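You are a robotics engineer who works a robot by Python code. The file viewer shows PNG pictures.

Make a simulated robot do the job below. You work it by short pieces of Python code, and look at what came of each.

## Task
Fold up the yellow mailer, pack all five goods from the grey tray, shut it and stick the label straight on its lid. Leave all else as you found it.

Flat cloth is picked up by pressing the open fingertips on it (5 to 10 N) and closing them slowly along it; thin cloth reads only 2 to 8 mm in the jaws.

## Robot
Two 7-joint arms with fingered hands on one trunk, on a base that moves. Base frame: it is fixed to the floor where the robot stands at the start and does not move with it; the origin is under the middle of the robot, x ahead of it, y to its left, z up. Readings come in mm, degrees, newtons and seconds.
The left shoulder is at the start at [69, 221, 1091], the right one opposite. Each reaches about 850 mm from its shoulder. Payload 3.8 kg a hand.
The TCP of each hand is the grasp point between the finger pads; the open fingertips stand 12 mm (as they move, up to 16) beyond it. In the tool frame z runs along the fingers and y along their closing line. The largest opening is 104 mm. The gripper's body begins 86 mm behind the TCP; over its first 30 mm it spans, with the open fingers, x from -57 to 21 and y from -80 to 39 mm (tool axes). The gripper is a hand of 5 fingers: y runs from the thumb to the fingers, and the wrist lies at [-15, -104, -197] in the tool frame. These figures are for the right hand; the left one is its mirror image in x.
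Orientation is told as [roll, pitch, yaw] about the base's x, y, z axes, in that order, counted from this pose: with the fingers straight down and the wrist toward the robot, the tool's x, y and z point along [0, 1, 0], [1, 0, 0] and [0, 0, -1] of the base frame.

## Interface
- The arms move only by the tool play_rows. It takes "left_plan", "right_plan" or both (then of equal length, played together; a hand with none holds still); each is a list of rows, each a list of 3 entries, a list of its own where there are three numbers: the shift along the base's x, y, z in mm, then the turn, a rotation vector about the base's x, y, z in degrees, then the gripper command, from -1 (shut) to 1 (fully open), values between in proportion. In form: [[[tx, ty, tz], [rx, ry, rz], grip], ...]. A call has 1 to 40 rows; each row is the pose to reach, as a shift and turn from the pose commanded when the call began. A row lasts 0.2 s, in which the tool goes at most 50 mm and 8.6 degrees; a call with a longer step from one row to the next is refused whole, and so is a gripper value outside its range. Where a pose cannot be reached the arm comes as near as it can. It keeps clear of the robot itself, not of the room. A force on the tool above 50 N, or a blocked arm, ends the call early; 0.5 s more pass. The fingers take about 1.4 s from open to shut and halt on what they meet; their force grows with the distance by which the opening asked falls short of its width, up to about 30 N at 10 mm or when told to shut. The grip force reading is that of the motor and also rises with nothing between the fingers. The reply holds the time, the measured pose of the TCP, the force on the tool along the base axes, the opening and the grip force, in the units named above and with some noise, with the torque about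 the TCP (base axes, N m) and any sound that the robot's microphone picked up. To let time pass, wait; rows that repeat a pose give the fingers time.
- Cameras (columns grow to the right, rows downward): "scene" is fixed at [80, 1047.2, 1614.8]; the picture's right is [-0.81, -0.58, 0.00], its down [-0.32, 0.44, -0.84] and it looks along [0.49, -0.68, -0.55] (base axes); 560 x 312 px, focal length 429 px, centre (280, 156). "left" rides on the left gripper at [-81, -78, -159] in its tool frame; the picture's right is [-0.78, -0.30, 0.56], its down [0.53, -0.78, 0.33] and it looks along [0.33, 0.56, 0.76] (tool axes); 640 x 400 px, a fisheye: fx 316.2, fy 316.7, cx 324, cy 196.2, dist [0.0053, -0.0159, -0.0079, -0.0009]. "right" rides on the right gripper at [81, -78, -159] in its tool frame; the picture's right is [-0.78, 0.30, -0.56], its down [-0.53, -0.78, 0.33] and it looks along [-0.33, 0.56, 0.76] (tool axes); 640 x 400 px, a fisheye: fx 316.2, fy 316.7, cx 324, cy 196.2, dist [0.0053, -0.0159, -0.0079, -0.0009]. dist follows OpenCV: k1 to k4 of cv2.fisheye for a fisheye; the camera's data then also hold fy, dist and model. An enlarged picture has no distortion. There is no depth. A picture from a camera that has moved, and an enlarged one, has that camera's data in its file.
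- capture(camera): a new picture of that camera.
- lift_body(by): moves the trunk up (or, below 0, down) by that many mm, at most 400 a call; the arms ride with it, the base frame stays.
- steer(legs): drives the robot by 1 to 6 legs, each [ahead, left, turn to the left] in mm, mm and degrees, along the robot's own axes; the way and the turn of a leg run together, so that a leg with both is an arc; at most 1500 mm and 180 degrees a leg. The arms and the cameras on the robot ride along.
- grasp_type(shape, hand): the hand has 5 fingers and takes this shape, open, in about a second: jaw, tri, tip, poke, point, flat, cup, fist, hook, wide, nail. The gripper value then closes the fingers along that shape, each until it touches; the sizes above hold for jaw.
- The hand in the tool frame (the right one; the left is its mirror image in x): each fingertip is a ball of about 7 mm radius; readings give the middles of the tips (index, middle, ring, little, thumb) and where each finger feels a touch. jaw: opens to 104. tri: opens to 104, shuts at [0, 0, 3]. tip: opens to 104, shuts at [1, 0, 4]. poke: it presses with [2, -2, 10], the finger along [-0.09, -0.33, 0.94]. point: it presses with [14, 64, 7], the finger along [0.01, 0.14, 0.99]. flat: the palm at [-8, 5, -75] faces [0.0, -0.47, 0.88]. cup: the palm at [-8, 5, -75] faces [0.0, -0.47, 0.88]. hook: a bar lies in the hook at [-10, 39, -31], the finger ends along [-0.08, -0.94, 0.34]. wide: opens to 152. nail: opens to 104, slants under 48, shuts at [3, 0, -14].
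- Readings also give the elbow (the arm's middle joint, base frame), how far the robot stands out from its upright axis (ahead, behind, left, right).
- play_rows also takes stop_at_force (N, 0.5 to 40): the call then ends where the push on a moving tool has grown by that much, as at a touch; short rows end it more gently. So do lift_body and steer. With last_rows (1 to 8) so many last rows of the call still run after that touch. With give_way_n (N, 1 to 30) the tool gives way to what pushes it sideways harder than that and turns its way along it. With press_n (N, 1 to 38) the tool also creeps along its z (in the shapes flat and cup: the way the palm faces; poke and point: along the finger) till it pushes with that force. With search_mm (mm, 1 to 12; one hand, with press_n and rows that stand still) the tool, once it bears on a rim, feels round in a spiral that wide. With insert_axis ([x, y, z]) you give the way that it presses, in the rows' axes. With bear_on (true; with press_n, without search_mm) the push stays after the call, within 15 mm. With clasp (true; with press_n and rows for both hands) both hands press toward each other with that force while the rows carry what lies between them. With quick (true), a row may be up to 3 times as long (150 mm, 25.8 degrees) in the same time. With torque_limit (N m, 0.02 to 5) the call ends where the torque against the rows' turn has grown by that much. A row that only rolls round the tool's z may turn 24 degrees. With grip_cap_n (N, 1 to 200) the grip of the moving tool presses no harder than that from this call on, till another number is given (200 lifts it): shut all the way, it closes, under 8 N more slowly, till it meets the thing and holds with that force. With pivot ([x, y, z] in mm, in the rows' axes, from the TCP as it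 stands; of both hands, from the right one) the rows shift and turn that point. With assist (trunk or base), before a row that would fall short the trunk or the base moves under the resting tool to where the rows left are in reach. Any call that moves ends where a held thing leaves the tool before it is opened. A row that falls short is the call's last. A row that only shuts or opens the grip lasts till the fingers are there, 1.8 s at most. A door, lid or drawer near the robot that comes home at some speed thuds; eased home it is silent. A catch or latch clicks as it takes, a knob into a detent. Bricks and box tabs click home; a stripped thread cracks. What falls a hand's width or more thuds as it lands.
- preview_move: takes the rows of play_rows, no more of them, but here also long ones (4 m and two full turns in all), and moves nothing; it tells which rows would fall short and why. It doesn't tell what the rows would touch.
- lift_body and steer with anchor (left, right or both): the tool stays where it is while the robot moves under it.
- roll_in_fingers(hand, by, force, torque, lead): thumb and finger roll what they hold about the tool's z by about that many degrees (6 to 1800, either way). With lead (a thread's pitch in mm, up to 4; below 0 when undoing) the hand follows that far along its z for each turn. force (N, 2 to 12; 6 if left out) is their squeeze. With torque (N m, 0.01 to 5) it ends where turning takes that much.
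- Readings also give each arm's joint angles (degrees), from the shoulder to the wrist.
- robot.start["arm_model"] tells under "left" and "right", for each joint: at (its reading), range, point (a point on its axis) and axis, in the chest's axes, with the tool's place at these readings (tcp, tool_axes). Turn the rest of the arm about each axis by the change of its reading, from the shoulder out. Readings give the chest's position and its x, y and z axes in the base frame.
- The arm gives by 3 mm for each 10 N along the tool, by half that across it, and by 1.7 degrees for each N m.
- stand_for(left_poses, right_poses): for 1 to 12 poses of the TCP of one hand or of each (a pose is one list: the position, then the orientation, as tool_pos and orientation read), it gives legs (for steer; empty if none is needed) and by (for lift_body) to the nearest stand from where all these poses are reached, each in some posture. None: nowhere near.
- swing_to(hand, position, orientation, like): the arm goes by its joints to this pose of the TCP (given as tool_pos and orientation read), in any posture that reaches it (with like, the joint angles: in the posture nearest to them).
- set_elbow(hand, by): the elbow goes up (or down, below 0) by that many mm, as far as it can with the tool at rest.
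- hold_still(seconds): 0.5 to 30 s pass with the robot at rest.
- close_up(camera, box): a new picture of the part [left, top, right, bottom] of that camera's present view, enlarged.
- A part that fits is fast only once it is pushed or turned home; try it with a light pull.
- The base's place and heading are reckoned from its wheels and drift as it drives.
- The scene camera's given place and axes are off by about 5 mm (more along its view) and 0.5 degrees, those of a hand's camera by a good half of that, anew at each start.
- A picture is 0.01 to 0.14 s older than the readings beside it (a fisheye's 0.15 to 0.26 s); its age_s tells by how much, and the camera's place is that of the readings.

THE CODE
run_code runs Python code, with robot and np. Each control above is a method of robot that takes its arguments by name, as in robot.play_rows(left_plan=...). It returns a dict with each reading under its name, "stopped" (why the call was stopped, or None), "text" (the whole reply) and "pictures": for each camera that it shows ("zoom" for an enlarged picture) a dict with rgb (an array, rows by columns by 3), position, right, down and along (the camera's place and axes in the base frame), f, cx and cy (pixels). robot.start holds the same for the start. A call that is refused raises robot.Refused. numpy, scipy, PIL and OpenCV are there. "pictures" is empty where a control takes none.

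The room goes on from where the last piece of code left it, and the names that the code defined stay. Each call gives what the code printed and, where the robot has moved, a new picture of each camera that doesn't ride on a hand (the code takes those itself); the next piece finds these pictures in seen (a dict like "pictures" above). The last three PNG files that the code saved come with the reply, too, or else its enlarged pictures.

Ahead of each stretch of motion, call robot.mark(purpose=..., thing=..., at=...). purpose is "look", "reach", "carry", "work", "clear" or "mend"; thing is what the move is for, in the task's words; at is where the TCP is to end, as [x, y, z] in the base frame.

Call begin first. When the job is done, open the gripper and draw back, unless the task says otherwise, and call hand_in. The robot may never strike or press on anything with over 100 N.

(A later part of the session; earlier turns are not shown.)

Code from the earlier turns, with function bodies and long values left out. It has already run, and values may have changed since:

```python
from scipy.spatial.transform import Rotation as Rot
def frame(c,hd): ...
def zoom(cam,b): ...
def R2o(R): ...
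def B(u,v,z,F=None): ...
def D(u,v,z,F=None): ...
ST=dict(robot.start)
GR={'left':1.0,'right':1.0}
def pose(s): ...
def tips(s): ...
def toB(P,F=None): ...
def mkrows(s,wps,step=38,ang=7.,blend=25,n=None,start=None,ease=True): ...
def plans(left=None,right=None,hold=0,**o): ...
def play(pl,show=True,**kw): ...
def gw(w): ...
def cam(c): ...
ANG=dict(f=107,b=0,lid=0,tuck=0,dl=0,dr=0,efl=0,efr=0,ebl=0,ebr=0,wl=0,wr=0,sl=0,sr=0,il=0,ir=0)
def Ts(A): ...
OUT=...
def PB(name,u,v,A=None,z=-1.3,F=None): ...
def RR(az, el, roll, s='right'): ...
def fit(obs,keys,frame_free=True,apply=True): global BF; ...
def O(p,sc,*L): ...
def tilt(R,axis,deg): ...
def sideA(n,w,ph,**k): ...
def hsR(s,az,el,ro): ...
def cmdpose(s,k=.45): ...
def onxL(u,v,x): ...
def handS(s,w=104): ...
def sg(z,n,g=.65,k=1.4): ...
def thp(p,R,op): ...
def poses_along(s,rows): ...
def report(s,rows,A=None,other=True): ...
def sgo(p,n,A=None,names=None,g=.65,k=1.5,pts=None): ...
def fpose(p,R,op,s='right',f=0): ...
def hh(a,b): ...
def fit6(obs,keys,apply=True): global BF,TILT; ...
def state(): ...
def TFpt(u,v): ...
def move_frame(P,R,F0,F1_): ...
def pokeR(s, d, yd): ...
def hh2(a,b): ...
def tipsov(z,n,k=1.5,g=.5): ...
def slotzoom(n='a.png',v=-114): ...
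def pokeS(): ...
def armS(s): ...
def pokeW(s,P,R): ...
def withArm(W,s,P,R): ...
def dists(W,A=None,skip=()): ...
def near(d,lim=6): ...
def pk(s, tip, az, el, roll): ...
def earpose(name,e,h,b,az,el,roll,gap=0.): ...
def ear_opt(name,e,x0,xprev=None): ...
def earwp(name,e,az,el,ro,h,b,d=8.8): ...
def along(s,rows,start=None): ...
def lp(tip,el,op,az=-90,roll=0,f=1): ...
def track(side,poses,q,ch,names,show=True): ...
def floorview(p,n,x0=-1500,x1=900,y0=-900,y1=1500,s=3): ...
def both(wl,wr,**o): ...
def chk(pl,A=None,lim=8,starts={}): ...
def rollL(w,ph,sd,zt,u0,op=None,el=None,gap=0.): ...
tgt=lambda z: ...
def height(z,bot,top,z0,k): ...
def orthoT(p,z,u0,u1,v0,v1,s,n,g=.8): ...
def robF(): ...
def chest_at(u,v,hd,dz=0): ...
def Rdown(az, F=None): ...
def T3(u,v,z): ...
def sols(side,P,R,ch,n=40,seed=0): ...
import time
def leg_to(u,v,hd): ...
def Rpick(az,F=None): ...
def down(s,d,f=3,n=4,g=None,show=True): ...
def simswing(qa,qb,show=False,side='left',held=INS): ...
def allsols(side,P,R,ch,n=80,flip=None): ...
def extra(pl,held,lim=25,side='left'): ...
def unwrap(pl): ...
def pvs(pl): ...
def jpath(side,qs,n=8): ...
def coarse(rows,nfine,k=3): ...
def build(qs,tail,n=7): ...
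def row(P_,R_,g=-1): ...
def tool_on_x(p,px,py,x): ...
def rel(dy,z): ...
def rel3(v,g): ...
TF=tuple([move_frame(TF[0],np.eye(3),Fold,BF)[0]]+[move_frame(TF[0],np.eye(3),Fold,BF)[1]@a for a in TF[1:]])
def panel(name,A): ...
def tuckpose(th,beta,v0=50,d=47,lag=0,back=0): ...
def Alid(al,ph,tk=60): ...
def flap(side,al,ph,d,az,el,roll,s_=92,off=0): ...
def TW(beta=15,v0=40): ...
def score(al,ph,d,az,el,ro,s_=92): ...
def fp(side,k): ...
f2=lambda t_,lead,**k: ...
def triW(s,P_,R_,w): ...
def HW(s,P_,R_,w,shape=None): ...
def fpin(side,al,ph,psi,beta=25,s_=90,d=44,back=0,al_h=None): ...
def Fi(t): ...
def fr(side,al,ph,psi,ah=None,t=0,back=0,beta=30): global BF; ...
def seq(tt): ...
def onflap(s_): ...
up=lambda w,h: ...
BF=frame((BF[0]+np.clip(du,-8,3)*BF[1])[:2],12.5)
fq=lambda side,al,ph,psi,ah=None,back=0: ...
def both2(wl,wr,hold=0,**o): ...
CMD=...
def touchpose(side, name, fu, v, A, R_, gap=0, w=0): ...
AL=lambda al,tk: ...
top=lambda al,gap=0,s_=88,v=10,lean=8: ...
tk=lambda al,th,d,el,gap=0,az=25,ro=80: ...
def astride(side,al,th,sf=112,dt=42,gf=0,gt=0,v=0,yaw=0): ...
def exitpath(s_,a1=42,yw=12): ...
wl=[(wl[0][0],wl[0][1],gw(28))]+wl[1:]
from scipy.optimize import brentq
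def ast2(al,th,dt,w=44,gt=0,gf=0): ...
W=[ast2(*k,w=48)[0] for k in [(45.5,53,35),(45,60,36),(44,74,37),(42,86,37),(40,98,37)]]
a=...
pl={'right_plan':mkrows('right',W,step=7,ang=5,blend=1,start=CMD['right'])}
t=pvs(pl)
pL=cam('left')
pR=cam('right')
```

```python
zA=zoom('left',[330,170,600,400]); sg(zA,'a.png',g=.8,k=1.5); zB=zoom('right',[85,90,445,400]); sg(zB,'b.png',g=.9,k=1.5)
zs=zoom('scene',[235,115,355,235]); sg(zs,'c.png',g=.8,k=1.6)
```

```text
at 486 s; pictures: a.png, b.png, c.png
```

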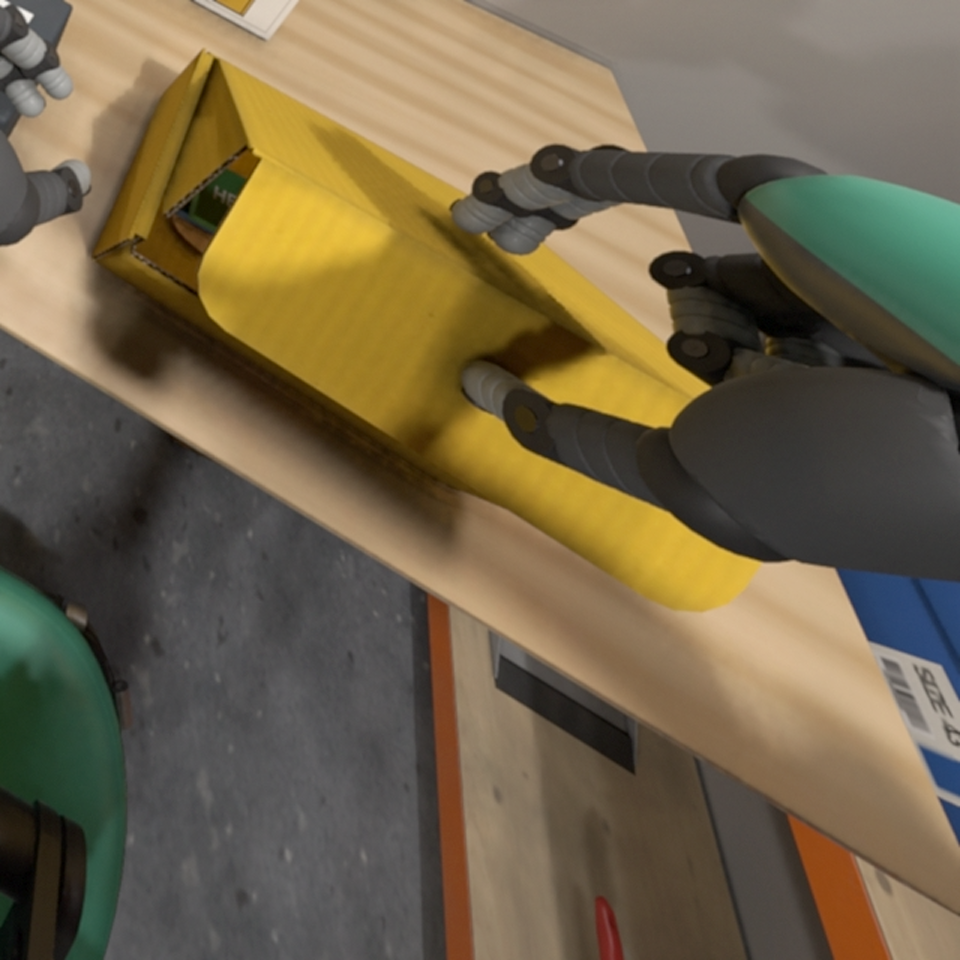

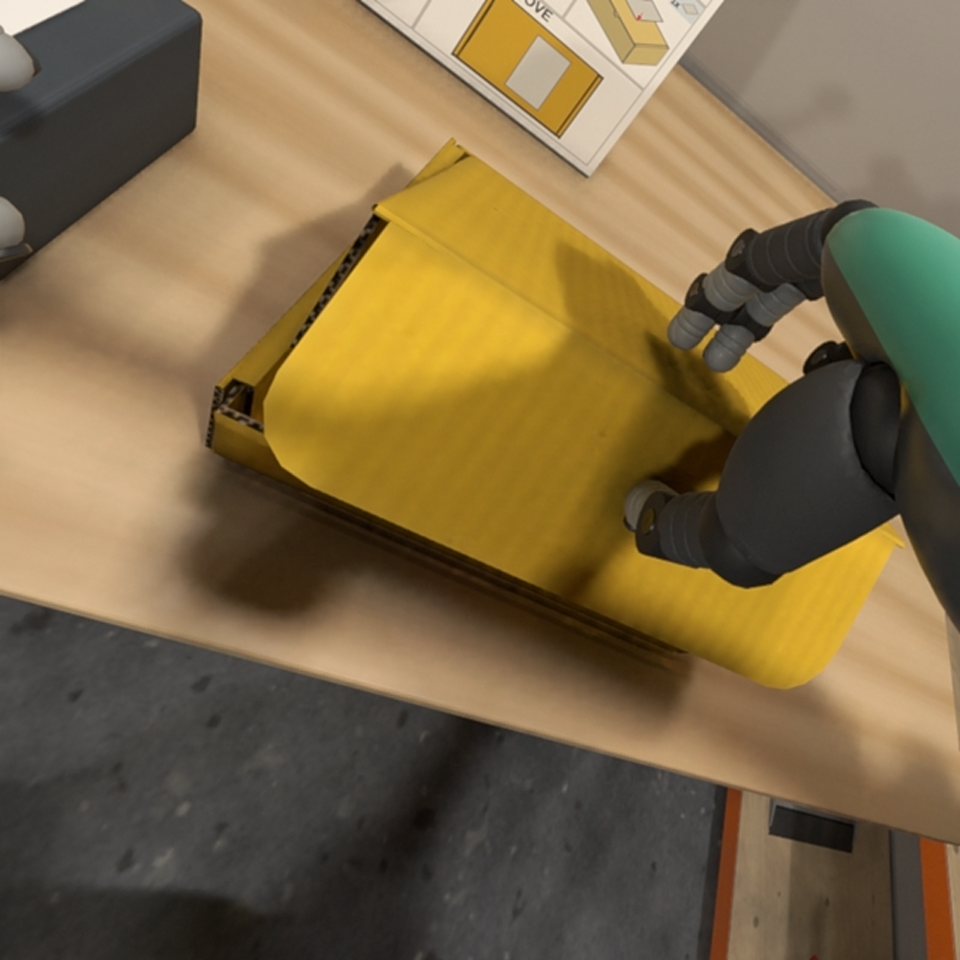

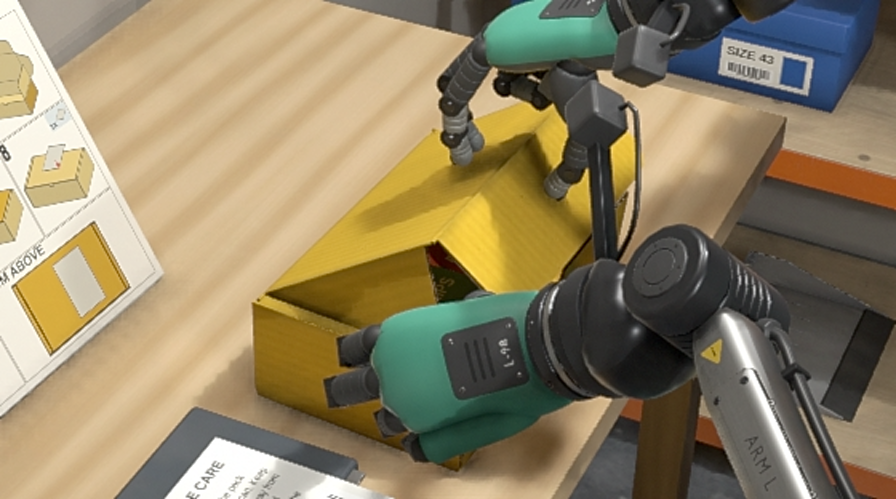

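```python
import inspect
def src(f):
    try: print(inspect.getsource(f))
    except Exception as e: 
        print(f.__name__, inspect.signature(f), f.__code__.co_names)
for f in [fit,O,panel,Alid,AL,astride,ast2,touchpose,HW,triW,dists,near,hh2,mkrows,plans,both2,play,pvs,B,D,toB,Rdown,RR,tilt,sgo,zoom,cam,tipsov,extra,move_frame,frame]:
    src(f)
print(ANG); print(BF); print(PB if not callable(PB) else 'PB func')
```

```text
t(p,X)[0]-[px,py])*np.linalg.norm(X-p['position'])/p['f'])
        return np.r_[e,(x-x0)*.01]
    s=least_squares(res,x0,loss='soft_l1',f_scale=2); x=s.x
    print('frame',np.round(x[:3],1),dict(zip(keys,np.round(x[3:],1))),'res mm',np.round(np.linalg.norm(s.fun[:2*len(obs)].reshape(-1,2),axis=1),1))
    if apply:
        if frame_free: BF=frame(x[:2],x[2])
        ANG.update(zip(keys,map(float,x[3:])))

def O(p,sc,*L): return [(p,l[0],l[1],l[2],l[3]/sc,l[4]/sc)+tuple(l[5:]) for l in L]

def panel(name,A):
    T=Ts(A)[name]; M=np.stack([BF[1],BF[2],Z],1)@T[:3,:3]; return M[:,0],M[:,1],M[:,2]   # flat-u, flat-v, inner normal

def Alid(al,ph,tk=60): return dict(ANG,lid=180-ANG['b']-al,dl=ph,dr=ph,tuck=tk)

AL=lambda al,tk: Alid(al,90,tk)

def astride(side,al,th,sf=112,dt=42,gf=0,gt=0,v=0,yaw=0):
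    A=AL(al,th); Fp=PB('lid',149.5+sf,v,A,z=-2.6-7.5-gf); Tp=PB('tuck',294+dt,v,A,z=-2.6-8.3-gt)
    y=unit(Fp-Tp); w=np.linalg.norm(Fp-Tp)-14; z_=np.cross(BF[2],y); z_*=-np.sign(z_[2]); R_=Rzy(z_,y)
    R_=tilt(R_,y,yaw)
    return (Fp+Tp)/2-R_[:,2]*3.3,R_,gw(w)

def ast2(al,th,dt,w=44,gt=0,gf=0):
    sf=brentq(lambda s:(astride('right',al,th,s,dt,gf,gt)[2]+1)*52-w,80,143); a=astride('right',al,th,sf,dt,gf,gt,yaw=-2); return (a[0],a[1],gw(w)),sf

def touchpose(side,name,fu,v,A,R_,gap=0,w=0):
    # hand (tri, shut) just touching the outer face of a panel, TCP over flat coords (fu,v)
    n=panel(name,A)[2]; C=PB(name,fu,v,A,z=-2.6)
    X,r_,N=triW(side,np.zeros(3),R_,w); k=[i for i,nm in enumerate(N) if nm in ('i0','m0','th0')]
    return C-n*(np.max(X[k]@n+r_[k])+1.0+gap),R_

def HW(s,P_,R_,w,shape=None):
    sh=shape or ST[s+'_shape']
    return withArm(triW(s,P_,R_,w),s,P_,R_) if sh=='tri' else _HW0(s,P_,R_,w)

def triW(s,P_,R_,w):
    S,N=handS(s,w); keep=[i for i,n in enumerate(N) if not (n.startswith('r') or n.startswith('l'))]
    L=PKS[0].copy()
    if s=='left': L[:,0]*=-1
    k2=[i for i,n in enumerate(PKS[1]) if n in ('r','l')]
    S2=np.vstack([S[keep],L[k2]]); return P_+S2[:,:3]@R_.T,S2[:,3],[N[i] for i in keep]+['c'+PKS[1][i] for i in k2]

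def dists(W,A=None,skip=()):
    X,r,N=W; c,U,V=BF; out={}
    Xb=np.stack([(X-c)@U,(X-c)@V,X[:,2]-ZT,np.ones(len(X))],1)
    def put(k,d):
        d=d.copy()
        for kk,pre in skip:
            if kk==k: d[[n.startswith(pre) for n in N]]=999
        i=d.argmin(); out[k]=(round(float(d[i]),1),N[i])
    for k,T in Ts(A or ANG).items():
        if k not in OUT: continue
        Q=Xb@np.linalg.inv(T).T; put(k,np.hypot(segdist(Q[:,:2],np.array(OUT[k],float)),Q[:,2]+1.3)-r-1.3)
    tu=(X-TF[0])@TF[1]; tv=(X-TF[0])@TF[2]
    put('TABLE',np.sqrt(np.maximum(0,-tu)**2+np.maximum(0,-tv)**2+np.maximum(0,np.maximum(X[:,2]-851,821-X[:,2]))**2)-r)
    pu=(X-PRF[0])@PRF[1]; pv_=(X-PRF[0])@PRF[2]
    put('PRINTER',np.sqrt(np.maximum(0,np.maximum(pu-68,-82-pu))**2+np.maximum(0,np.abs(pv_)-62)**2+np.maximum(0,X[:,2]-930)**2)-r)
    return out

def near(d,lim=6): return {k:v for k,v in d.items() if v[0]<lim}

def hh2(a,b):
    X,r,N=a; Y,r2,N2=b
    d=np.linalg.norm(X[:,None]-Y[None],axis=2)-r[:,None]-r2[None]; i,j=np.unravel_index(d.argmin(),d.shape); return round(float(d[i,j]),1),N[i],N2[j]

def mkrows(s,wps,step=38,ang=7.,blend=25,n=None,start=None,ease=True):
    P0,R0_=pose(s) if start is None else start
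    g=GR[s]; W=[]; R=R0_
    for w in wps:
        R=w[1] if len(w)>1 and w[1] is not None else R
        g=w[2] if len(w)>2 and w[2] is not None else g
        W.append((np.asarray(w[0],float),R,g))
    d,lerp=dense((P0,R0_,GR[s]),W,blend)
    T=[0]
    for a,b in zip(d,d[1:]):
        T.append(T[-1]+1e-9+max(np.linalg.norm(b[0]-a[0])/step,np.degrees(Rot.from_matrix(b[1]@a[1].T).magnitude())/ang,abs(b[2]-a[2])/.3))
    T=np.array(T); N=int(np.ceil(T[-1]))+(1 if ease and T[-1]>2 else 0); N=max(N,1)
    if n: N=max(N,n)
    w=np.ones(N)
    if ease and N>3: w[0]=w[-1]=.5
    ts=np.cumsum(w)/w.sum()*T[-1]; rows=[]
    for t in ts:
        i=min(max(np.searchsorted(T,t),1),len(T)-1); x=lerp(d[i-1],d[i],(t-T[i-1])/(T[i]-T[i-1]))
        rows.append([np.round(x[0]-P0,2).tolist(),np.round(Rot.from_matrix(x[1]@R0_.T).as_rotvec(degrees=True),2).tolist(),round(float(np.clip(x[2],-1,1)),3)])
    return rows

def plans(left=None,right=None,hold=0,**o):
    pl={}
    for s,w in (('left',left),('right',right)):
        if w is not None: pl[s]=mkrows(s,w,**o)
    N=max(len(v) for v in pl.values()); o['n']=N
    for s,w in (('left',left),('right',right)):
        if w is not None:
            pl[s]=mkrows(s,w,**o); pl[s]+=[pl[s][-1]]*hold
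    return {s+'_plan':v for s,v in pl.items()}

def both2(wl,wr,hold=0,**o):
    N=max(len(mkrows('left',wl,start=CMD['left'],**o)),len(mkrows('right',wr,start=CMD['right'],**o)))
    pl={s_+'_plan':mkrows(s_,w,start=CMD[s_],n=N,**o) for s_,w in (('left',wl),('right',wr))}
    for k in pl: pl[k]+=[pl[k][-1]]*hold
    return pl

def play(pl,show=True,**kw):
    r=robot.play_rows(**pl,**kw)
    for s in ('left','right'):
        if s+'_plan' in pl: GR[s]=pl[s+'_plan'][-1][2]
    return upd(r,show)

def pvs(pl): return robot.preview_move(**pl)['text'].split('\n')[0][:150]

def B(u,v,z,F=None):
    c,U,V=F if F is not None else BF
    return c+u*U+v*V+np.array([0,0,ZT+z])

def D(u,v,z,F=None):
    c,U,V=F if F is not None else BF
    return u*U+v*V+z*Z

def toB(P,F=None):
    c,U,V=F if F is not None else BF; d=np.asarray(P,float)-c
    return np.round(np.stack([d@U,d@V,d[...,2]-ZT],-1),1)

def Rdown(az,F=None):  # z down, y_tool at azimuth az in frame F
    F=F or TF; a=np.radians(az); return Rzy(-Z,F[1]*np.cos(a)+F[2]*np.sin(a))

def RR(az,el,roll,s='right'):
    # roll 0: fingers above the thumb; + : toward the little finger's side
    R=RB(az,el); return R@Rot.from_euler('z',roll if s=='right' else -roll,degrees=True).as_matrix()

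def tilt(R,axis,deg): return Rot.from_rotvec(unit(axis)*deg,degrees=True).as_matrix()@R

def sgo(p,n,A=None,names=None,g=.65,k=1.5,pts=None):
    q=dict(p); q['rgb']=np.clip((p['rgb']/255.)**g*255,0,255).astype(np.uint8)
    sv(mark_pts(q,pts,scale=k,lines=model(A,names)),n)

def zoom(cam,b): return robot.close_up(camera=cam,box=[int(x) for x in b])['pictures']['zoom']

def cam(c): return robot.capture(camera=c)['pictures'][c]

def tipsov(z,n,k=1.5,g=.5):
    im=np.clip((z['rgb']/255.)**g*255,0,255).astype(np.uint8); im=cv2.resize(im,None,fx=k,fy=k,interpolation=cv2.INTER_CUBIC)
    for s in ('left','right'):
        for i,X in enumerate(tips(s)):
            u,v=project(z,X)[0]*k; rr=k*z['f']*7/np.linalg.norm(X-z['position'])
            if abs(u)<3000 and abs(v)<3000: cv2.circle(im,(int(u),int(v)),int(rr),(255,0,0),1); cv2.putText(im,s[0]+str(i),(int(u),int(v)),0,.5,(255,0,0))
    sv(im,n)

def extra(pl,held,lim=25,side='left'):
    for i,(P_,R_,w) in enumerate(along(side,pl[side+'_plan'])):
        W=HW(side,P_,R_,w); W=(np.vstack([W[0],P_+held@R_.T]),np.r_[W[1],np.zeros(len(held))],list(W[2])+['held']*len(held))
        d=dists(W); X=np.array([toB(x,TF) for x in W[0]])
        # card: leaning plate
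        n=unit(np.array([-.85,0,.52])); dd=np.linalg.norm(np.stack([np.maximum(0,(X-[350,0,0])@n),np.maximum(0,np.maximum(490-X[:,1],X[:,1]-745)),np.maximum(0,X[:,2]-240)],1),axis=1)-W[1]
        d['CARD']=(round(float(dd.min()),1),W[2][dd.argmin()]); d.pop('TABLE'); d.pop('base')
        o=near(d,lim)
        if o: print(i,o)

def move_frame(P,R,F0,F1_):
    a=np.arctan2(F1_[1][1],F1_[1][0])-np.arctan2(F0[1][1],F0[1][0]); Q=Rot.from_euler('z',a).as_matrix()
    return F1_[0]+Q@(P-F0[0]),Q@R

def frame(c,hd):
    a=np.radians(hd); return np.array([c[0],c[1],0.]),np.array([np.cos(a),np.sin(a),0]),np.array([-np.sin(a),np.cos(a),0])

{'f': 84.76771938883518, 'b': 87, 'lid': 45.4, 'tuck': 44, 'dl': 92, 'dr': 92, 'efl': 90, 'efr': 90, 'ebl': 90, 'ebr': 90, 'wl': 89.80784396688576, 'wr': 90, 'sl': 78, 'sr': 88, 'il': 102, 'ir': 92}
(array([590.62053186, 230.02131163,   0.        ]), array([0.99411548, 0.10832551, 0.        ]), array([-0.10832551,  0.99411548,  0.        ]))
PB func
at 486 s; pictures: none, as the robot has not moved
```

```python
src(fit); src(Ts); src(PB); print(OUT)
ANG.update(lid=60,tuck=70)
obs=O(zA,1.5,('base',75.5,121,205,50,76),('base',-75,121,95,257,-2.5),('base',-75,121,134,237,76),('lid',294,110,248,149))
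```

```text
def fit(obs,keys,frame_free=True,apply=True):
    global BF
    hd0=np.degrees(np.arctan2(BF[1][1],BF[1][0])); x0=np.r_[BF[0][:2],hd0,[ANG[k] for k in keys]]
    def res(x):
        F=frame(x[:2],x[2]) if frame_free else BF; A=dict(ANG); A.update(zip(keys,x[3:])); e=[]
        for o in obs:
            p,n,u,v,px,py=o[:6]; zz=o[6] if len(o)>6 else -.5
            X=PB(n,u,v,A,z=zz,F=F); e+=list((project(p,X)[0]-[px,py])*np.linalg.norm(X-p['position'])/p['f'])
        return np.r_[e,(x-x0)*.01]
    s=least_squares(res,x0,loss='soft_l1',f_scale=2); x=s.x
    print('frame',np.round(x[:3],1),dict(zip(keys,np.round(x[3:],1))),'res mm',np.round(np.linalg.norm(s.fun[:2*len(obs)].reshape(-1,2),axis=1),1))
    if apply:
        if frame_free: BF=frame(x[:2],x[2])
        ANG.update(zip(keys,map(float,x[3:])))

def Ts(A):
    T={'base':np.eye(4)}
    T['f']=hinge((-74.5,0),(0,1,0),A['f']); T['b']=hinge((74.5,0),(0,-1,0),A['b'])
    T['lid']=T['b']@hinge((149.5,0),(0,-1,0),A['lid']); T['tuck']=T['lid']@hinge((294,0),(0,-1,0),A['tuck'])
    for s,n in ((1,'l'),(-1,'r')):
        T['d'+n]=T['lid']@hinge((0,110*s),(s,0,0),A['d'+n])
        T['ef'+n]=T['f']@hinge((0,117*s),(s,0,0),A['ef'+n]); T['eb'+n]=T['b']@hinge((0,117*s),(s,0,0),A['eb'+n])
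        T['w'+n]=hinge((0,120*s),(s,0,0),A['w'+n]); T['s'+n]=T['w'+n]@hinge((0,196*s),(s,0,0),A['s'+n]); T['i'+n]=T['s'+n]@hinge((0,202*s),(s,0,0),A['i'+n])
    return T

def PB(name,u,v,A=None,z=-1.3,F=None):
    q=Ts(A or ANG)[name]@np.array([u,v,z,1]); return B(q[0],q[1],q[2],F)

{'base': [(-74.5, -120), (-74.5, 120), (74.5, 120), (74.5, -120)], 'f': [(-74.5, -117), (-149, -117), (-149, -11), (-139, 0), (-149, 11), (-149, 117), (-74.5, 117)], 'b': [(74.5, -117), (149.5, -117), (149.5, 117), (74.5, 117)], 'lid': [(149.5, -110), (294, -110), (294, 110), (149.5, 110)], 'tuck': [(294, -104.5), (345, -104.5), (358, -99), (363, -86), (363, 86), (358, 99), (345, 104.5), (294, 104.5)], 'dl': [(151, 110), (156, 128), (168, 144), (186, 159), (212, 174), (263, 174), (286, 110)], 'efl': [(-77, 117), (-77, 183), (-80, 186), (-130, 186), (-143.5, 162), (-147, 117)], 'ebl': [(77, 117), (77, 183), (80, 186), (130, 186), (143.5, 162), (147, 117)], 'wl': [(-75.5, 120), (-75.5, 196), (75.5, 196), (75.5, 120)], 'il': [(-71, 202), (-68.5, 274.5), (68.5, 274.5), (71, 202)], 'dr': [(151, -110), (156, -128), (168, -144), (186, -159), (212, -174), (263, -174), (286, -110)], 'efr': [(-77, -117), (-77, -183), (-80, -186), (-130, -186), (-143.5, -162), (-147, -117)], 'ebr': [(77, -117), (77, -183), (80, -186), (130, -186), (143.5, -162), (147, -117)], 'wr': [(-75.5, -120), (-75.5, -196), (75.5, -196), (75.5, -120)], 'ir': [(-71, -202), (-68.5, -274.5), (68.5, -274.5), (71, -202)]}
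at 486 s; pictures: none, as the robot has not moved
```

```python
pL=cam('left'); pR=cam('right'); pS=cam('scene')
sgo(pL,'a.png',k=1.5); sgo(pR,'b.png',k=1.5)
z=zoom('scene',[150,60,400,200]); sg(z,'c.png')
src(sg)
```

```text
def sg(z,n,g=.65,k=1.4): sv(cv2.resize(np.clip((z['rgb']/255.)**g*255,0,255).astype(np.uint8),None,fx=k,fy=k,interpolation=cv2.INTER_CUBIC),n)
at 486 s; pictures: a.png, b.png, c.png
```

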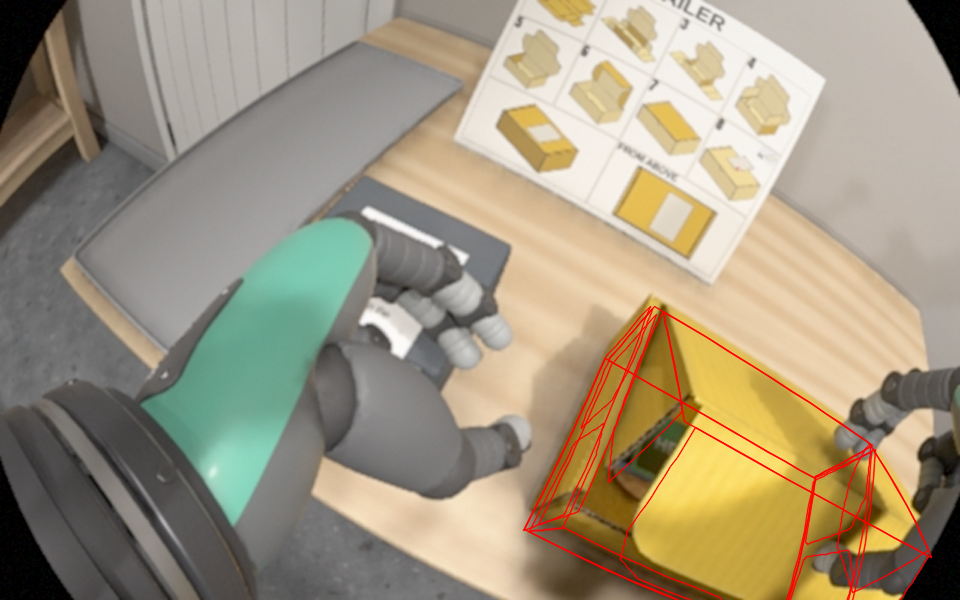

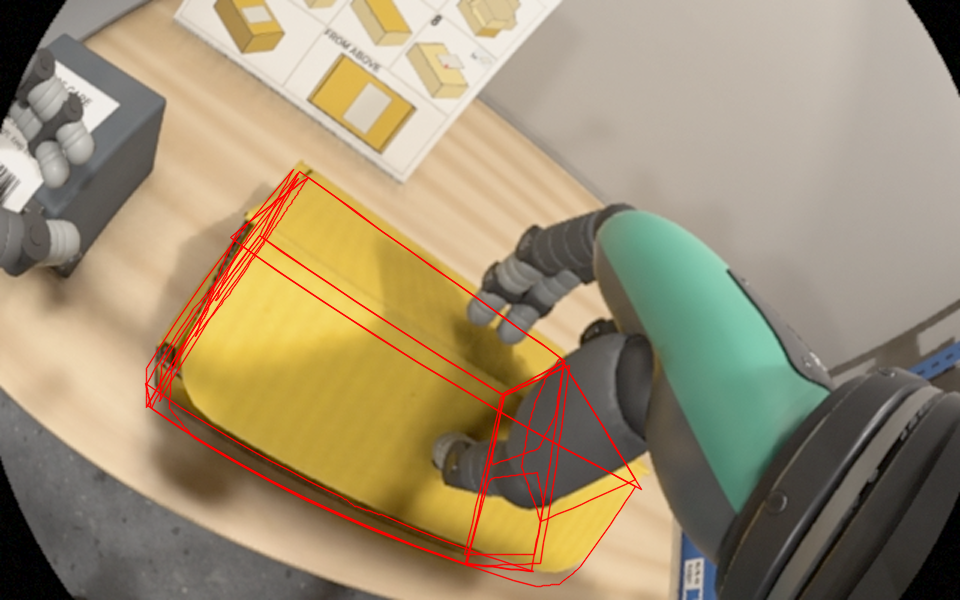

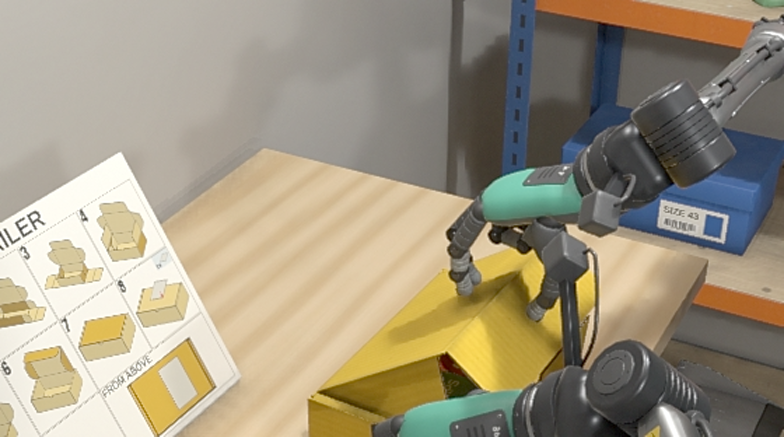

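```python
obs=O(zA,1.5,('base',75.5,121,205,50,76),('base',-75,121,95,257,-2.5),('base',-75,121,134,237,76),('lid',294,110,248,149),('dl',263,174,166,215))+O(zB,1.5,('base',75.5,121,453,139,76),('base',-75,121,217,387,76),('base',-75,121,208,446,-2.5),('lid',294,110,374,208),('lid',294,-110,902,547),('tuck',358,99,264,432),('tuck',363,86,283,467),('tuck',363,-86,756,683))
fit(obs,['b','lid','tuck'])
print(ANG, 180-ANG['b']-ANG['lid'])
sgo(zA,'a.png',k=1.5); sgo(zB,'b.png',k=1.5)
print(toB(tips('right')), toB(tips('left')))
```

```text
frame [601.6 231.4   5.4] {'b': np.float64(90.4), 'lid': np.float64(55.2), 'tuck': np.float64(73.7)} res mm [3.  3.8 1.4 0.8 4.8 2.2 3.1 2.5 0.9 2.6 1.1 5.4 2. ]
{'f': 84.76771938883518, 'b': 90.41857437887197, 'lid': 55.22927019275501, 'tuck': 73.65526129870642, 'dl': 92, 'dr': 92, 'efl': 90, 'efr': 90, 'ebl': 90, 'ebr': 90, 'wl': 89.80784396688576, 'wr': 90, 'sl': 78, 'sr': 88, 'il': 102, 'ir': 92} 34.352155428373024
[[-11.9   8.8 150. ]
 [-11.6  -9.4 150.7]
 [-57.5 -23.6 205.4]
 [-59.1 -35.8 211.4]
 [-74.4  -1.4 141.1]] [[ -49.4  192.9  132.3]
 [ -60.   200.3  118.9]
 [-115.5  219.1  150.6]
 [-125.9  227.3  147.4]
 [ -85.   166.1  129.8]]
at 486 s; pictures: a.png, b.png
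```

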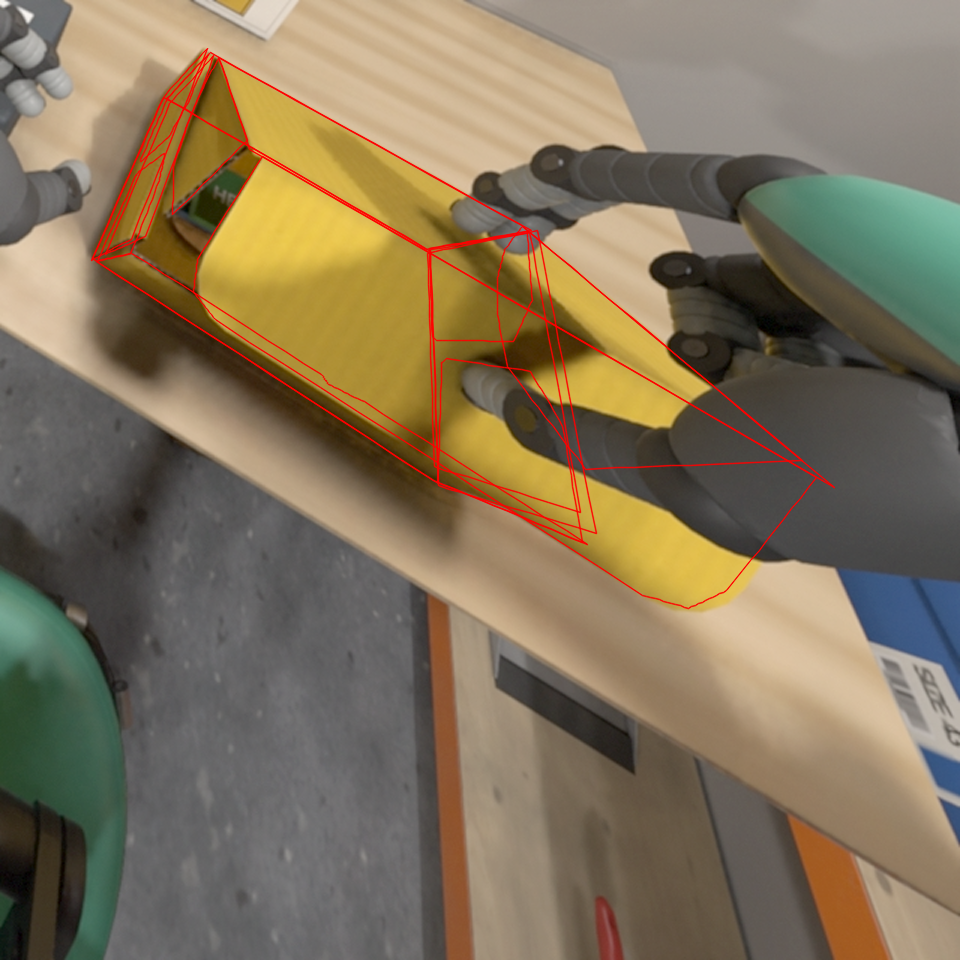

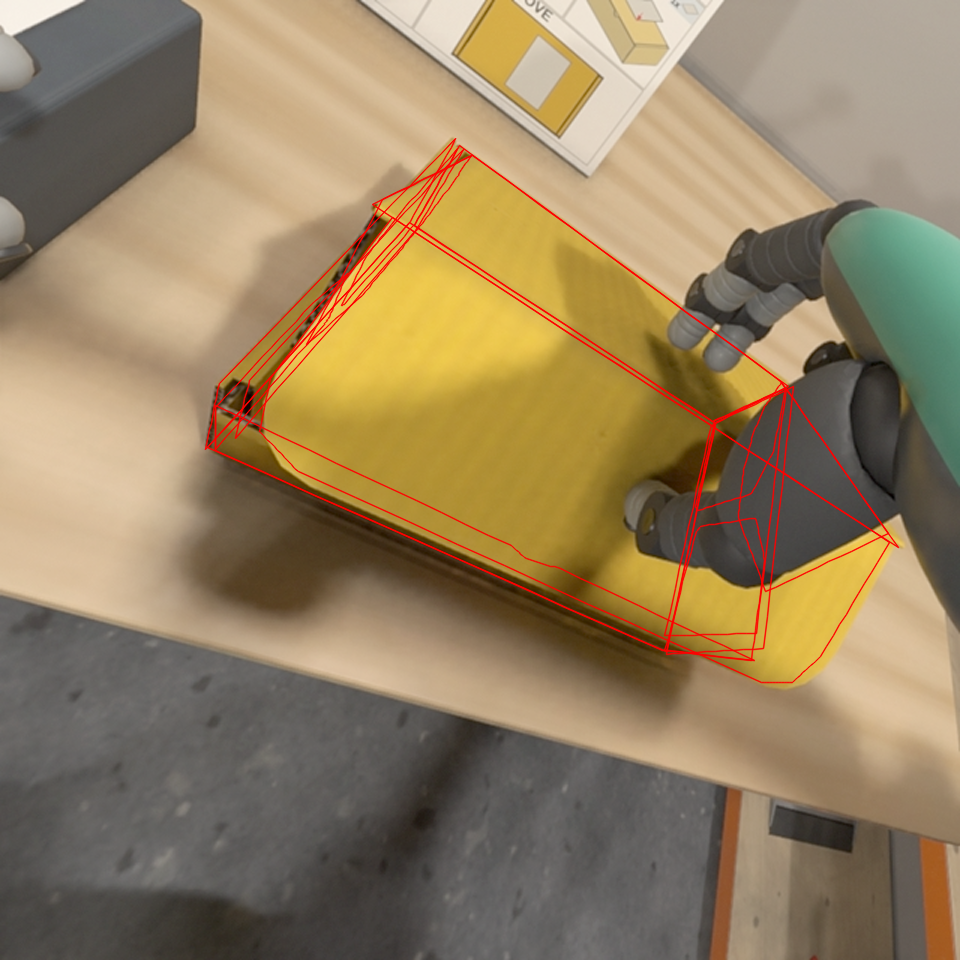

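```python
print('box in TF',toB(BF[0],TF), np.degrees(np.arctan2(TF[1][1],TF[1][0])))
ANG['f']=84.8
def backstop(az,lean,v,z,gap=0,w=0,side=0):
    R_=tilt(Rdown(az,BF),BF[2],-lean)   # fingers point a little away from the robot
    R_=tilt(R_,BF[1],side)
    from scipy.optimize import brentq
    f=lambda u: dists(HW('left',B(u,v,z),R_,w))['b'][0]-gap
    u=brentq(f,85,160); return B(u,v,z),R_
WRs=[HW('right',*pose('right'),48)]+[HW('right',*ast2(a,t,35,44)[0][:2],44) for a,t in ((33,100),(22,100))]
for az in (-45,-60,-75,-90):
  for lean in (10,20):
    for v in (30,55):
        P_,R_=backstop(az,lean,v,55)
        W=HW('left',P_,R_,0); d=dists(W)
        sol=allsols('left',P_,R_) if 0 else None
        print(az,lean,v,toB(P_),np.round(toB(P_+R_[:,2]*100)-toB(P_)),{k:d[k] for k in ('b','lid','wl','TABLE')},[hh2(W,x)[0] for x in WRs], 'wrist reach',round(np.linalg.norm(P_+R_@np.array([15,-104,-197])-np.array([54,356,1095]))))
```

```text
box in TF [ 131.6  396.9 -853.5] 9.197224267778994
-45 10 30 [118.3  30.   55. ] [ 17.   0. -98.] {'b': (-0.0, 'th2'), 'lid': (-0.0, 'th2'), 'wl': (49.1, 'th2'), 'TABLE': (46.2, 'i0')} [-15.9, -18.5, 1.7] wrist reach 559
-45 10 55 [118.3  55.   55. ] [ 17.   0. -98.] {'b': (-0.0, 'th2'), 'lid': (-0.0, 'th2'), 'wl': (24.8, 'th2'), 'TABLE': (46.2, 'i0')} [7.4, 6.0, 17.2] wrist reach 557
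-45 20 30 [125.  30.  55.] [ 34.   0. -94.] {'b': (0.0, 'th2'), 'lid': (-10.6, 'cam'), 'wl': (49.2, 'th2'), 'TABLE': (46.0, 'th0')} [1.2, -6.0, -17.6] wrist reach 536
-45 20 55 [125.  55.  55.] [ 34.   0. -94.] {'b': (0.0, 'th2'), 'lid': (-10.6, 'cam'), 'wl': (24.8, 'th2'), 'TABLE': (46.0, 'th0')} [19.1, 13.0, 6.9] wrist reach 534
-60 10 30 [108.4  30.   55. ] [ 17.   0. -98.] {'b': (0.0, 'th2'), 'lid': (0.0, 'th2'), 'wl': (42.6, 'th2'), 'TABLE': (45.8, 'i0')} [12.7, 9.5, 17.5] wrist reach 571
-60 10 55 [108.4  55.   55. ] [ 17.   0. -98.] {'b': (0.0, 'th2'), 'lid': (0.0, 'th2'), 'wl': (18.4, 'th2'), 'TABLE': (45.8, 'i0')} [36.8, 34.4, 39.6] wrist reach 570
-60 20 30 [116.2  30.   55. ] [ 34.   0. -94.] {'b': (-0.0, 'th2'), 'lid': (-12.6, 'cam'), 'wl': (42.6, 'th2'), 'TABLE': (45.7, 'i0')} [25.5, 18.5, 10.3] wrist reach 548
-60 20 55 [116.2  55.   55. ] [ 34.   0. -94.] {'b': (-0.0, 'th2'), 'lid': (-12.6, 'cam'), 'wl': (18.4, 'th2'), 'TABLE': (45.7, 'i0')} [46.4, 40.9, 35.2] wrist reach 546
-75 10 30 [98.8 30.  55. ] [ 17.   0. -98.] {'b': (0.0, 'th2'), 'lid': (0.0, 'th2'), 'wl': (38.9, 'th2'), 'TABLE': (45.4, 'i0')} [38.5, 36.6, 42.4] wrist reach 587
-75 10 55 [98.8 55.  55. ] [ 17.   0. -98.] {'b': (0.0, 'th2'), 'lid': (0.0, 'th2'), 'wl': (15.2, 'th2'), 'TABLE': (45.4, 'i0')} [63.1, 61.4, 65.8] wrist reach 586
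-75 20 30 [104.8  30.   55. ] [ 34.   0. -94.] {'b': (0.0, 'th2'), 'lid': (-9.5, 'cam'), 'wl': (38.5, 'th2'), 'TABLE': (44.9, 'i0')} [47.9, 42.4, 37.0] wrist reach 561
-75 20 55 [104.8  55.   55. ] [ 34.   0. -94.] {'b': (0.0, 'th2'), 'lid': (-9.5, 'cam'), 'wl': (14.5, 'th2'), 'TABLE': (44.9, 'i0')} [66.5, 66.2, 61.9] wrist reach 559
-90 10 30 [98.6 30.  55. ] [ 17.   0. -98.] {'b': (-0.0, 'i2'), 'lid': (-0.0, 'i2'), 'wl': (40.4, 'th2'), 'TABLE': (45.0, 'i0')} [61.4, 62.0, 70.7] wrist reach 614
-90 10 55 [98.6 55.  55. ] [ 17.   0. -98.] {'b': (-0.0, 'i2'), 'lid': (-0.0, 'i2'), 'wl': (19.1, 'th2'), 'TABLE': (45.0, 'i0')} [70.4, 72.2, 83.3] wrist reach 613
-90 20 30 [103.1  30.   55. ] [ 34.   0. -94.] {'b': (0.0, 'i2'), 'lid': (0.0, 'i2'), 'wl': (39.8, 'th2'), 'TABLE': (44.2, 'i0')} [55.7, 57.6, 62.6] wrist reach 585
-90 20 55 [103.1  55.   55. ] [ 34.   0. -94.] {'b': (0.0, 'i2'), 'lid': (0.0, 'i2'), 'wl': (18.1, 'th2'), 'TABLE': (44.2, 'i0')} [64.1, 64.9, 75.0] wrist reach 583
at 486 s; pictures: none, as the robot has not moved
```

```python
def parts(W,panel_,k=4,A=None):
    X,r,N=W; out=[]
    for i in range(len(X)):
        d=dists((X[i:i+1],r[i:i+1],[N[i]]),A)[panel_][0]; out.append((d,N[i],toB(X[i]).tolist()))
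    return sorted(out)[:k]
for az,lean,v,z,w in ((-75,10,15,66,0),(-80,10,15,66,0),(-85,10,10,66,0),(-85,12,10,66,30),(-80,12,10,66,30),(-85,12,10,60,40)):
    P_,R_=backstop(az,lean,v,z,w=w); W=HW('left',P_,R_,w)
    print(az,lean,v,z,w,toB(P_),'hh',[hh2(W,x)[0] for x in WRs],'reach',round(np.linalg.norm(P_+R_@np.array([15,-104,-197])-np.array([54,356,1095]))))
    print('   ',parts(W,'b')); print('    cam',[p for p in parts(W,'lid',40) if p[1].startswith('cam')][:1])
```

```text
-75 10 15 66 0 [93.9 15.  66. ] hh [22.8, 20.4, 29.7] reach 584
    [(0.0, 'th2', [84.4, 41.8, 78.5]), (1.4, 'th1', [86.7, 37.2, 72.8]), (1.6, 'th2', [82.2, 46.4, 84.2]), (3.5, 'th1', [88.2, 33.4, 70.4])]
    cam [(27.1, 'cam', [-30.6, 69.4, 205.5])]
-80 10 15 66 0 [91.5 15.  66. ] hh [30.4, 28.9, 38.2] reach 590
    [(0.0, 'th2', [84.3, 42.3, 79.0]), (0.9, 'th1', [86.1, 37.7, 73.2]), (2.0, 'i2', [85.2, -8.7, 78.8]), (2.1, 'th2', [82.4, 47.0, 84.7])]
    cam [(28.7, 'cam', [-28.0, 77.7, 206.4])]
-85 10 10 66 0 [91.4 10.  66. ] hh [32.8, 32.5, 43.5] reach 600
    [(-0.0, 'i2', [83.1, -13.3, 78.4]), (1.0, 'i1', [84.7, -9.5, 73.0]), (1.8, 'i2', [81.4, -17.0, 83.9]), (2.3, 'th2', [86.5, 37.6, 79.4])]
    cam [(31.7, 'cam', [-22.4, 80.6, 207.4])]
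-85 12 10 66 30 [90.2 10.  66. ] hh [33.8, 32.0, 39.9] reach 592
    [(-0.0, 'i1', [83.7, -20.8, 74.3]), (0.1, 'th1', [84.9, 43.4, 76.6]), (0.8, 'i2', [80.8, -24.1, 82.8]), (1.3, 'th1', [85.9, 40.5, 73.3])]
    cam [(25.7, 'cam', [-28.4, 80.6, 203.3])]
-80 12 10 66 30 [93.1 10.  66. ] hh [26.8, 24.1, 31.5] reach 586
    [(0.0, 'th1', [85.0, 43.0, 76.0]), (1.1, 'th2', [83.3, 45.5, 82.3]), (1.6, 'th1', [86.3, 40.2, 72.7]), (3.4, 'th1', [87.5, 37.3, 69.4])]
    cam [(23.7, 'cam', [-31.2, 72.7, 202.1])]
-85 12 10 60 40 [93.1 10.  60. ] hh [34.4, 32.6, 39.6] reach 595
    [(-0.0, 'i2', [83.8, -27.0, 77.4]), (1.1, 'th2', [85.8, 48.6, 78.2]), (2.1, 'th1', [87.3, 46.9, 71.7]), (2.9, 'i2', [80.9, -29.6, 86.1])]
    cam [(21.2, 'cam', [-25.5, 80.6, 197.3])]
at 486 s; pictures: none, as the robot has not moved
```

```python
Pb,Rb=backstop(-83,10,5,64,gap=1.5,w=26)
PL,RL=CMD['left']
def sl(Ra,Rb_,t): return Rot.from_rotvec(Rot.from_matrix(Rb_@Ra.T).as_rotvec()*t).as_matrix()@Ra
wl=[(B(40,180,135),sl(RL,Rb,.55)),(B(112,60,105),Rb),(Pb+D(10,0,10),Rb),(Pb,Rb)]
pl=plans(left=wl,blend=30)
print(len(pl['left_plan']),pvs(pl))
WR=WRs[0]
for i,(P_,R_,w) in enumerate(along('left',pl['left_plan'])):
    W=HW('left',P_,R_,w); print(i,toB(P_),near(dists(W),22),hh2(W,WR))
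extra(pl,np.zeros((0,3)),lim=-5)
```

```text
23 every row is in reach
0 [-65.6 183.4 130.3] {} (45.4, 'cam', 'cam20')
1 [-54.5 183.1 130.8] {} (43.4, 'cam', 'cam')
2 [-43.5 182.7 131.3] {} (42.2, 'cam', 'cam')
3 [-32.4 182.4 131.8] {} (42.3, 'cam', 'cam')
4 [-21.4 182.  132.3] {} (44.0, 'cam', 'cam')
5 [-10.3 181.6 132.8] {} (47.1, 'cam', 'cam')
6 [  0.8 181.3 133.3] {} (51.8, 'cam', 'cam')
7 [ 11.8 180.8 133.7] {} (57.7, 'cam', 'cam')
8 [ 22.5 179.2 133.9] {} (63.9, 'cam', 'cam')
9 [ 32.5 175.9 133.4] {} (69.5, 'cam', 'cam')
10 [ 41.7 170.1 132.3] {} (73.7, 'cam', 'cam')
11 [ 50.  162.1 130.5] {} (76.2, 'cam', 'cam')
12 [ 57.2 151.3 127.8] {} (76.6, 'cam', 'cam')
13 [ 64.1 139.9 125. ] {} (76.9, 'cam', 'cam')
14 [ 71.  128.4 122.1] {} (78.0, 'cam', 'cam')
15 [ 77.8 116.9 119.2] {} (80.1, 'cam', 'cam')
16 [ 84.7 105.5 116.4] {} (82.7, 'cam20', 'cam')
17 [ 91.6  94.  113.5] {} (86.3, 'i3', 'i2')
18 [ 98.4  82.4 110.5] {} (81.7, 'i3', 'i2')
19 [104.8  68.1 106.1] {} (78.2, 'p10', 'i2')
20 [108.6  42.5  95. ] {} (62.9, 'cam', 'i3')
21 [102.4  11.3  76.4] {'b': (14.8, 'th1'), 'lid': (14.8, 'th1')} (30.7, 'cam', 'i3')
22 [92.5  5.  64. ] {'b': (1.4, 'th1'), 'lid': (1.4, 'th1')} (25.2, 'cam', 'i3')
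at 486 s; pictures: scene
```

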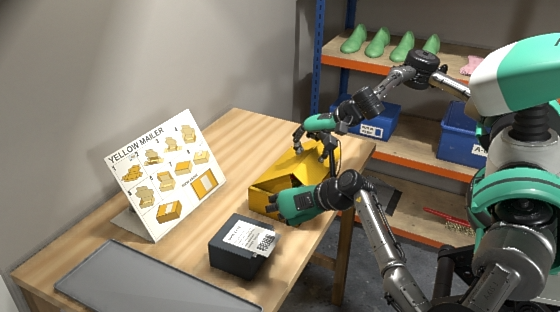

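```python
wl=[(B(40,180,135),sl(RL,Rb,.65)),(B(112,60,100),Rb),(Pb+D(10,0,5),Rb),(Pb,Rb)]
pl=plans(left=wl,blend=30,start=CMD['left']); pl['left_plan'].append(pl['left_plan'][-1])
print(len(pl['left_plan']),pvs(pl))
print(min(min(v[0] for v in dists(HW('left',*x)).values()) for x in along('left',pl['left_plan'])[:-3]), min(hh2(HW('left',*x),WR)[0] for x in along('left',pl['left_plan'])))
robot.mark(purpose='reach',thing='yellow mailer (back wall, to steady it)',at=Pb.tolist())
r=play(pl); CMD['left']=(Pb,Rb)
import time; time.sleep(.3)
pL=cam('left'); pR=cam('right'); tipsov(pL,'a.png'); sgo(pR,'b.png')
```

```text
27 every row is in reach
6.8 12.5
t 491.8 stopped: None | left joints allow a turn about the tool's z of: [60.0, -50.0]
  L [651.2, 309.1, 945.8] [26.7, 24.4, -79.7] F [6.0, 4.9, 22.5] w 24.6 g 0.1 elb [ 307.  501. 1108.] q [101, 24, -82, 76, 81, -73, -54]
     left_touch [[-10.5, 11.9, 3.1], None, None, None, None]
  R [558.8, 227.0, 1001.1] [-2.1, -9.1, 6.1] F [0.5, 0.0, -0.3] w 48.1 g 0.1 elb [ 426. -126. 1163.] q [113, 25, -89, 108, 56, -92, 86]
at 492 s; pictures: scene, a.png, b.png
```

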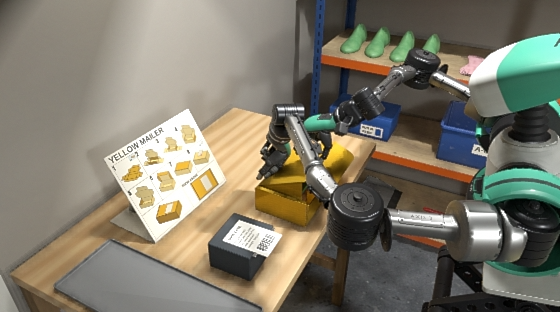

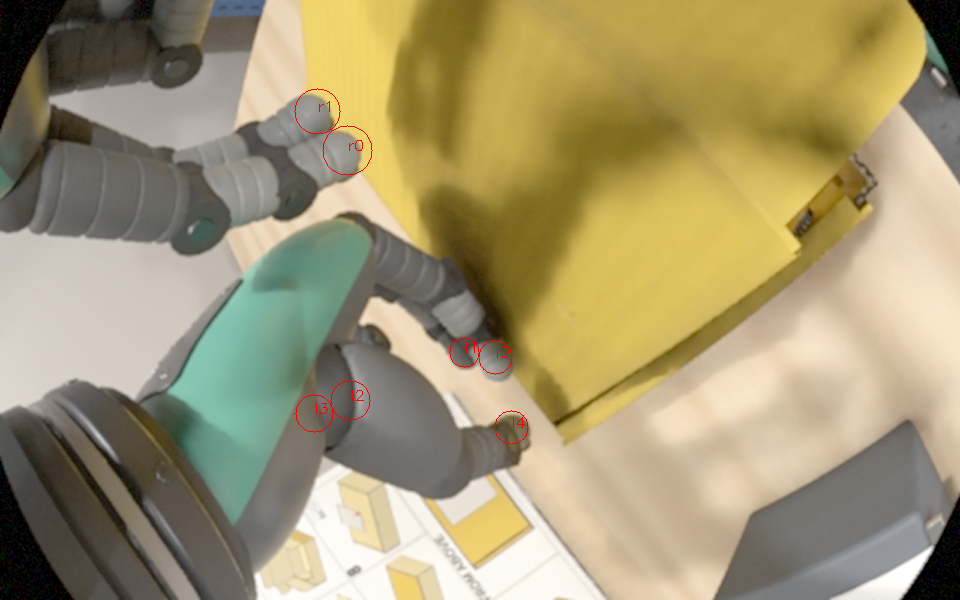

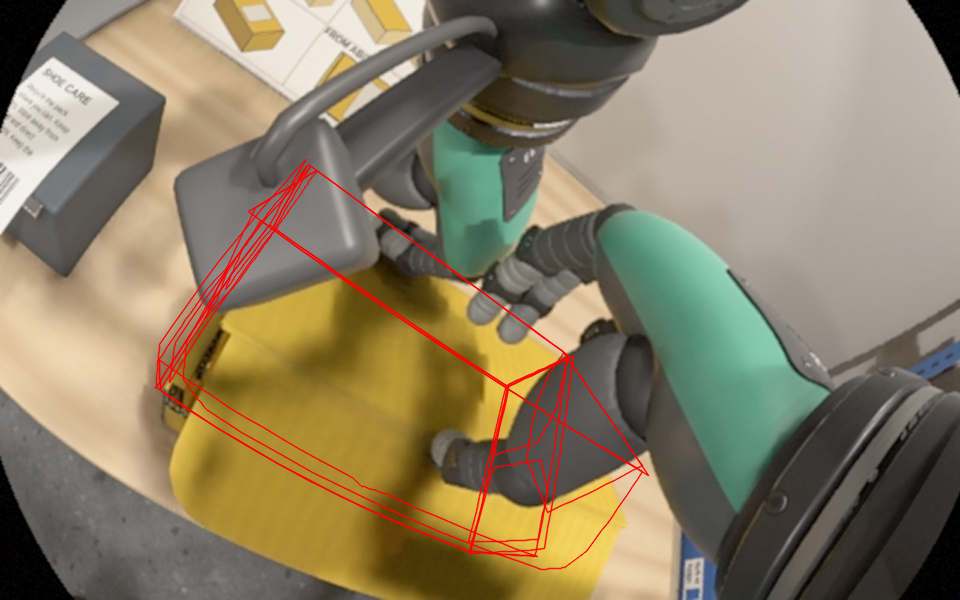

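```python
print(r['text']); print('target',Pb,R2o(Rb)); print(toB(tips('left')))
print(dists(HW('left',*pose('left'),25)))
```

```text
time_s: 491.8
left_tool_pos: [651.2, 309.1, 945.8]
left_orientation: [26.7, 24.4, -79.7]
left_wrist_force: [6.0, 4.9, 22.5]
left_wrist_torque: [-0.19, 0.06, 0.02]
left_width: 24.6
left_grasp_force: 0.1
left_shape: tri
left_fingertips: [[-6.3, 7.2, -0.9], [9.4, 20.6, 4.0], [24.7, -7.1, -54.6], [36.2, -8.2, -61.9], [-0.5, -20.9, 3.1]]
left_touch: [[-10.5, 11.9, 3.1], -, -, -, -]
left_joint angles: [101.3, 24.5, -81.8, 75.5, 81.4, -73.0, -53.5]
left_elbow: [306.9, 500.7, 1108.2]
right_tool_pos: [558.8, 227.0, 1001.1]
right_orientation: [-2.1, -9.1, 6.1]
right_wrist_force: [0.5, 0.0, -0.3]
right_wrist_torque: [-0.01, 0.01, -0.01]
right_width: 48.1
right_grasp_force: 0.1
right_shape: tri
right_fingertips: [[9.1, 30.5, 4.2], [-9.1, 30.6, 4.2], [-24.8, -6.5, -56.4], [-37.2, -7.3, -62.2], [0.0, -30.5, 3.2]]
right_joint angles: [113.2, 25.2, -89.3, 107.8, 56.3, -91.7, 85.8]
right_elbow: [425.6, -125.7, 1163.1]
left joints allow a turn about the tool's z of: [60.0, -50.0]
trunk travel left (down, up): [-185.0, 271.0]
robot x, y, heading: [29.7, 125.6, 11.4]
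stands out: [677.0, 337.0, 388.0, 372.0]
chest position: [55.0, 127.1, 1111.5]
chest axes: [[0.963, 0.191, -0.1901], [-0.1946, 0.9809, -0.0004], [0.1864, 0.0373, 0.9818]]
target [693.21362216 245.19557493 917.5       ] [  9.92694966  -1.21260612 -77.66498159]
[[ 51.2  66.4  87.5]
 [ 68.5  54.5  84.4]
 [ 55.8  54.2 149.8]
 [ 63.1  51.  160.9]
 [ 56.   92.9  98.2]]
{'base': (71.0, 'i0'), 'f': (104.1, 'i3'), 'b': (3.7, 'm0'), 'lid': (-9.6, 'i2'), 'tuck': (40.2, 'p11'), 'dl': (11.8, 'th1'), 'efl': (71.9, 'th1'), 'ebl': (29.6, 'th0'), 'wl': (28.6, 'th0'), 'il': (23.3, 'th0'), 'dr': (116.7, 'm3'), 'efr': (143.7, 'i3'), 'ebr': (130.9, 'm2'), 'wr': (132.9, 'm2'), 'ir': (127.0, 'm2'), 'TABLE': (73.5, 'i0'), 'PRINTER': (115.9, 'th1')}
at 492 s; pictures: none, as the robot has not moved
```

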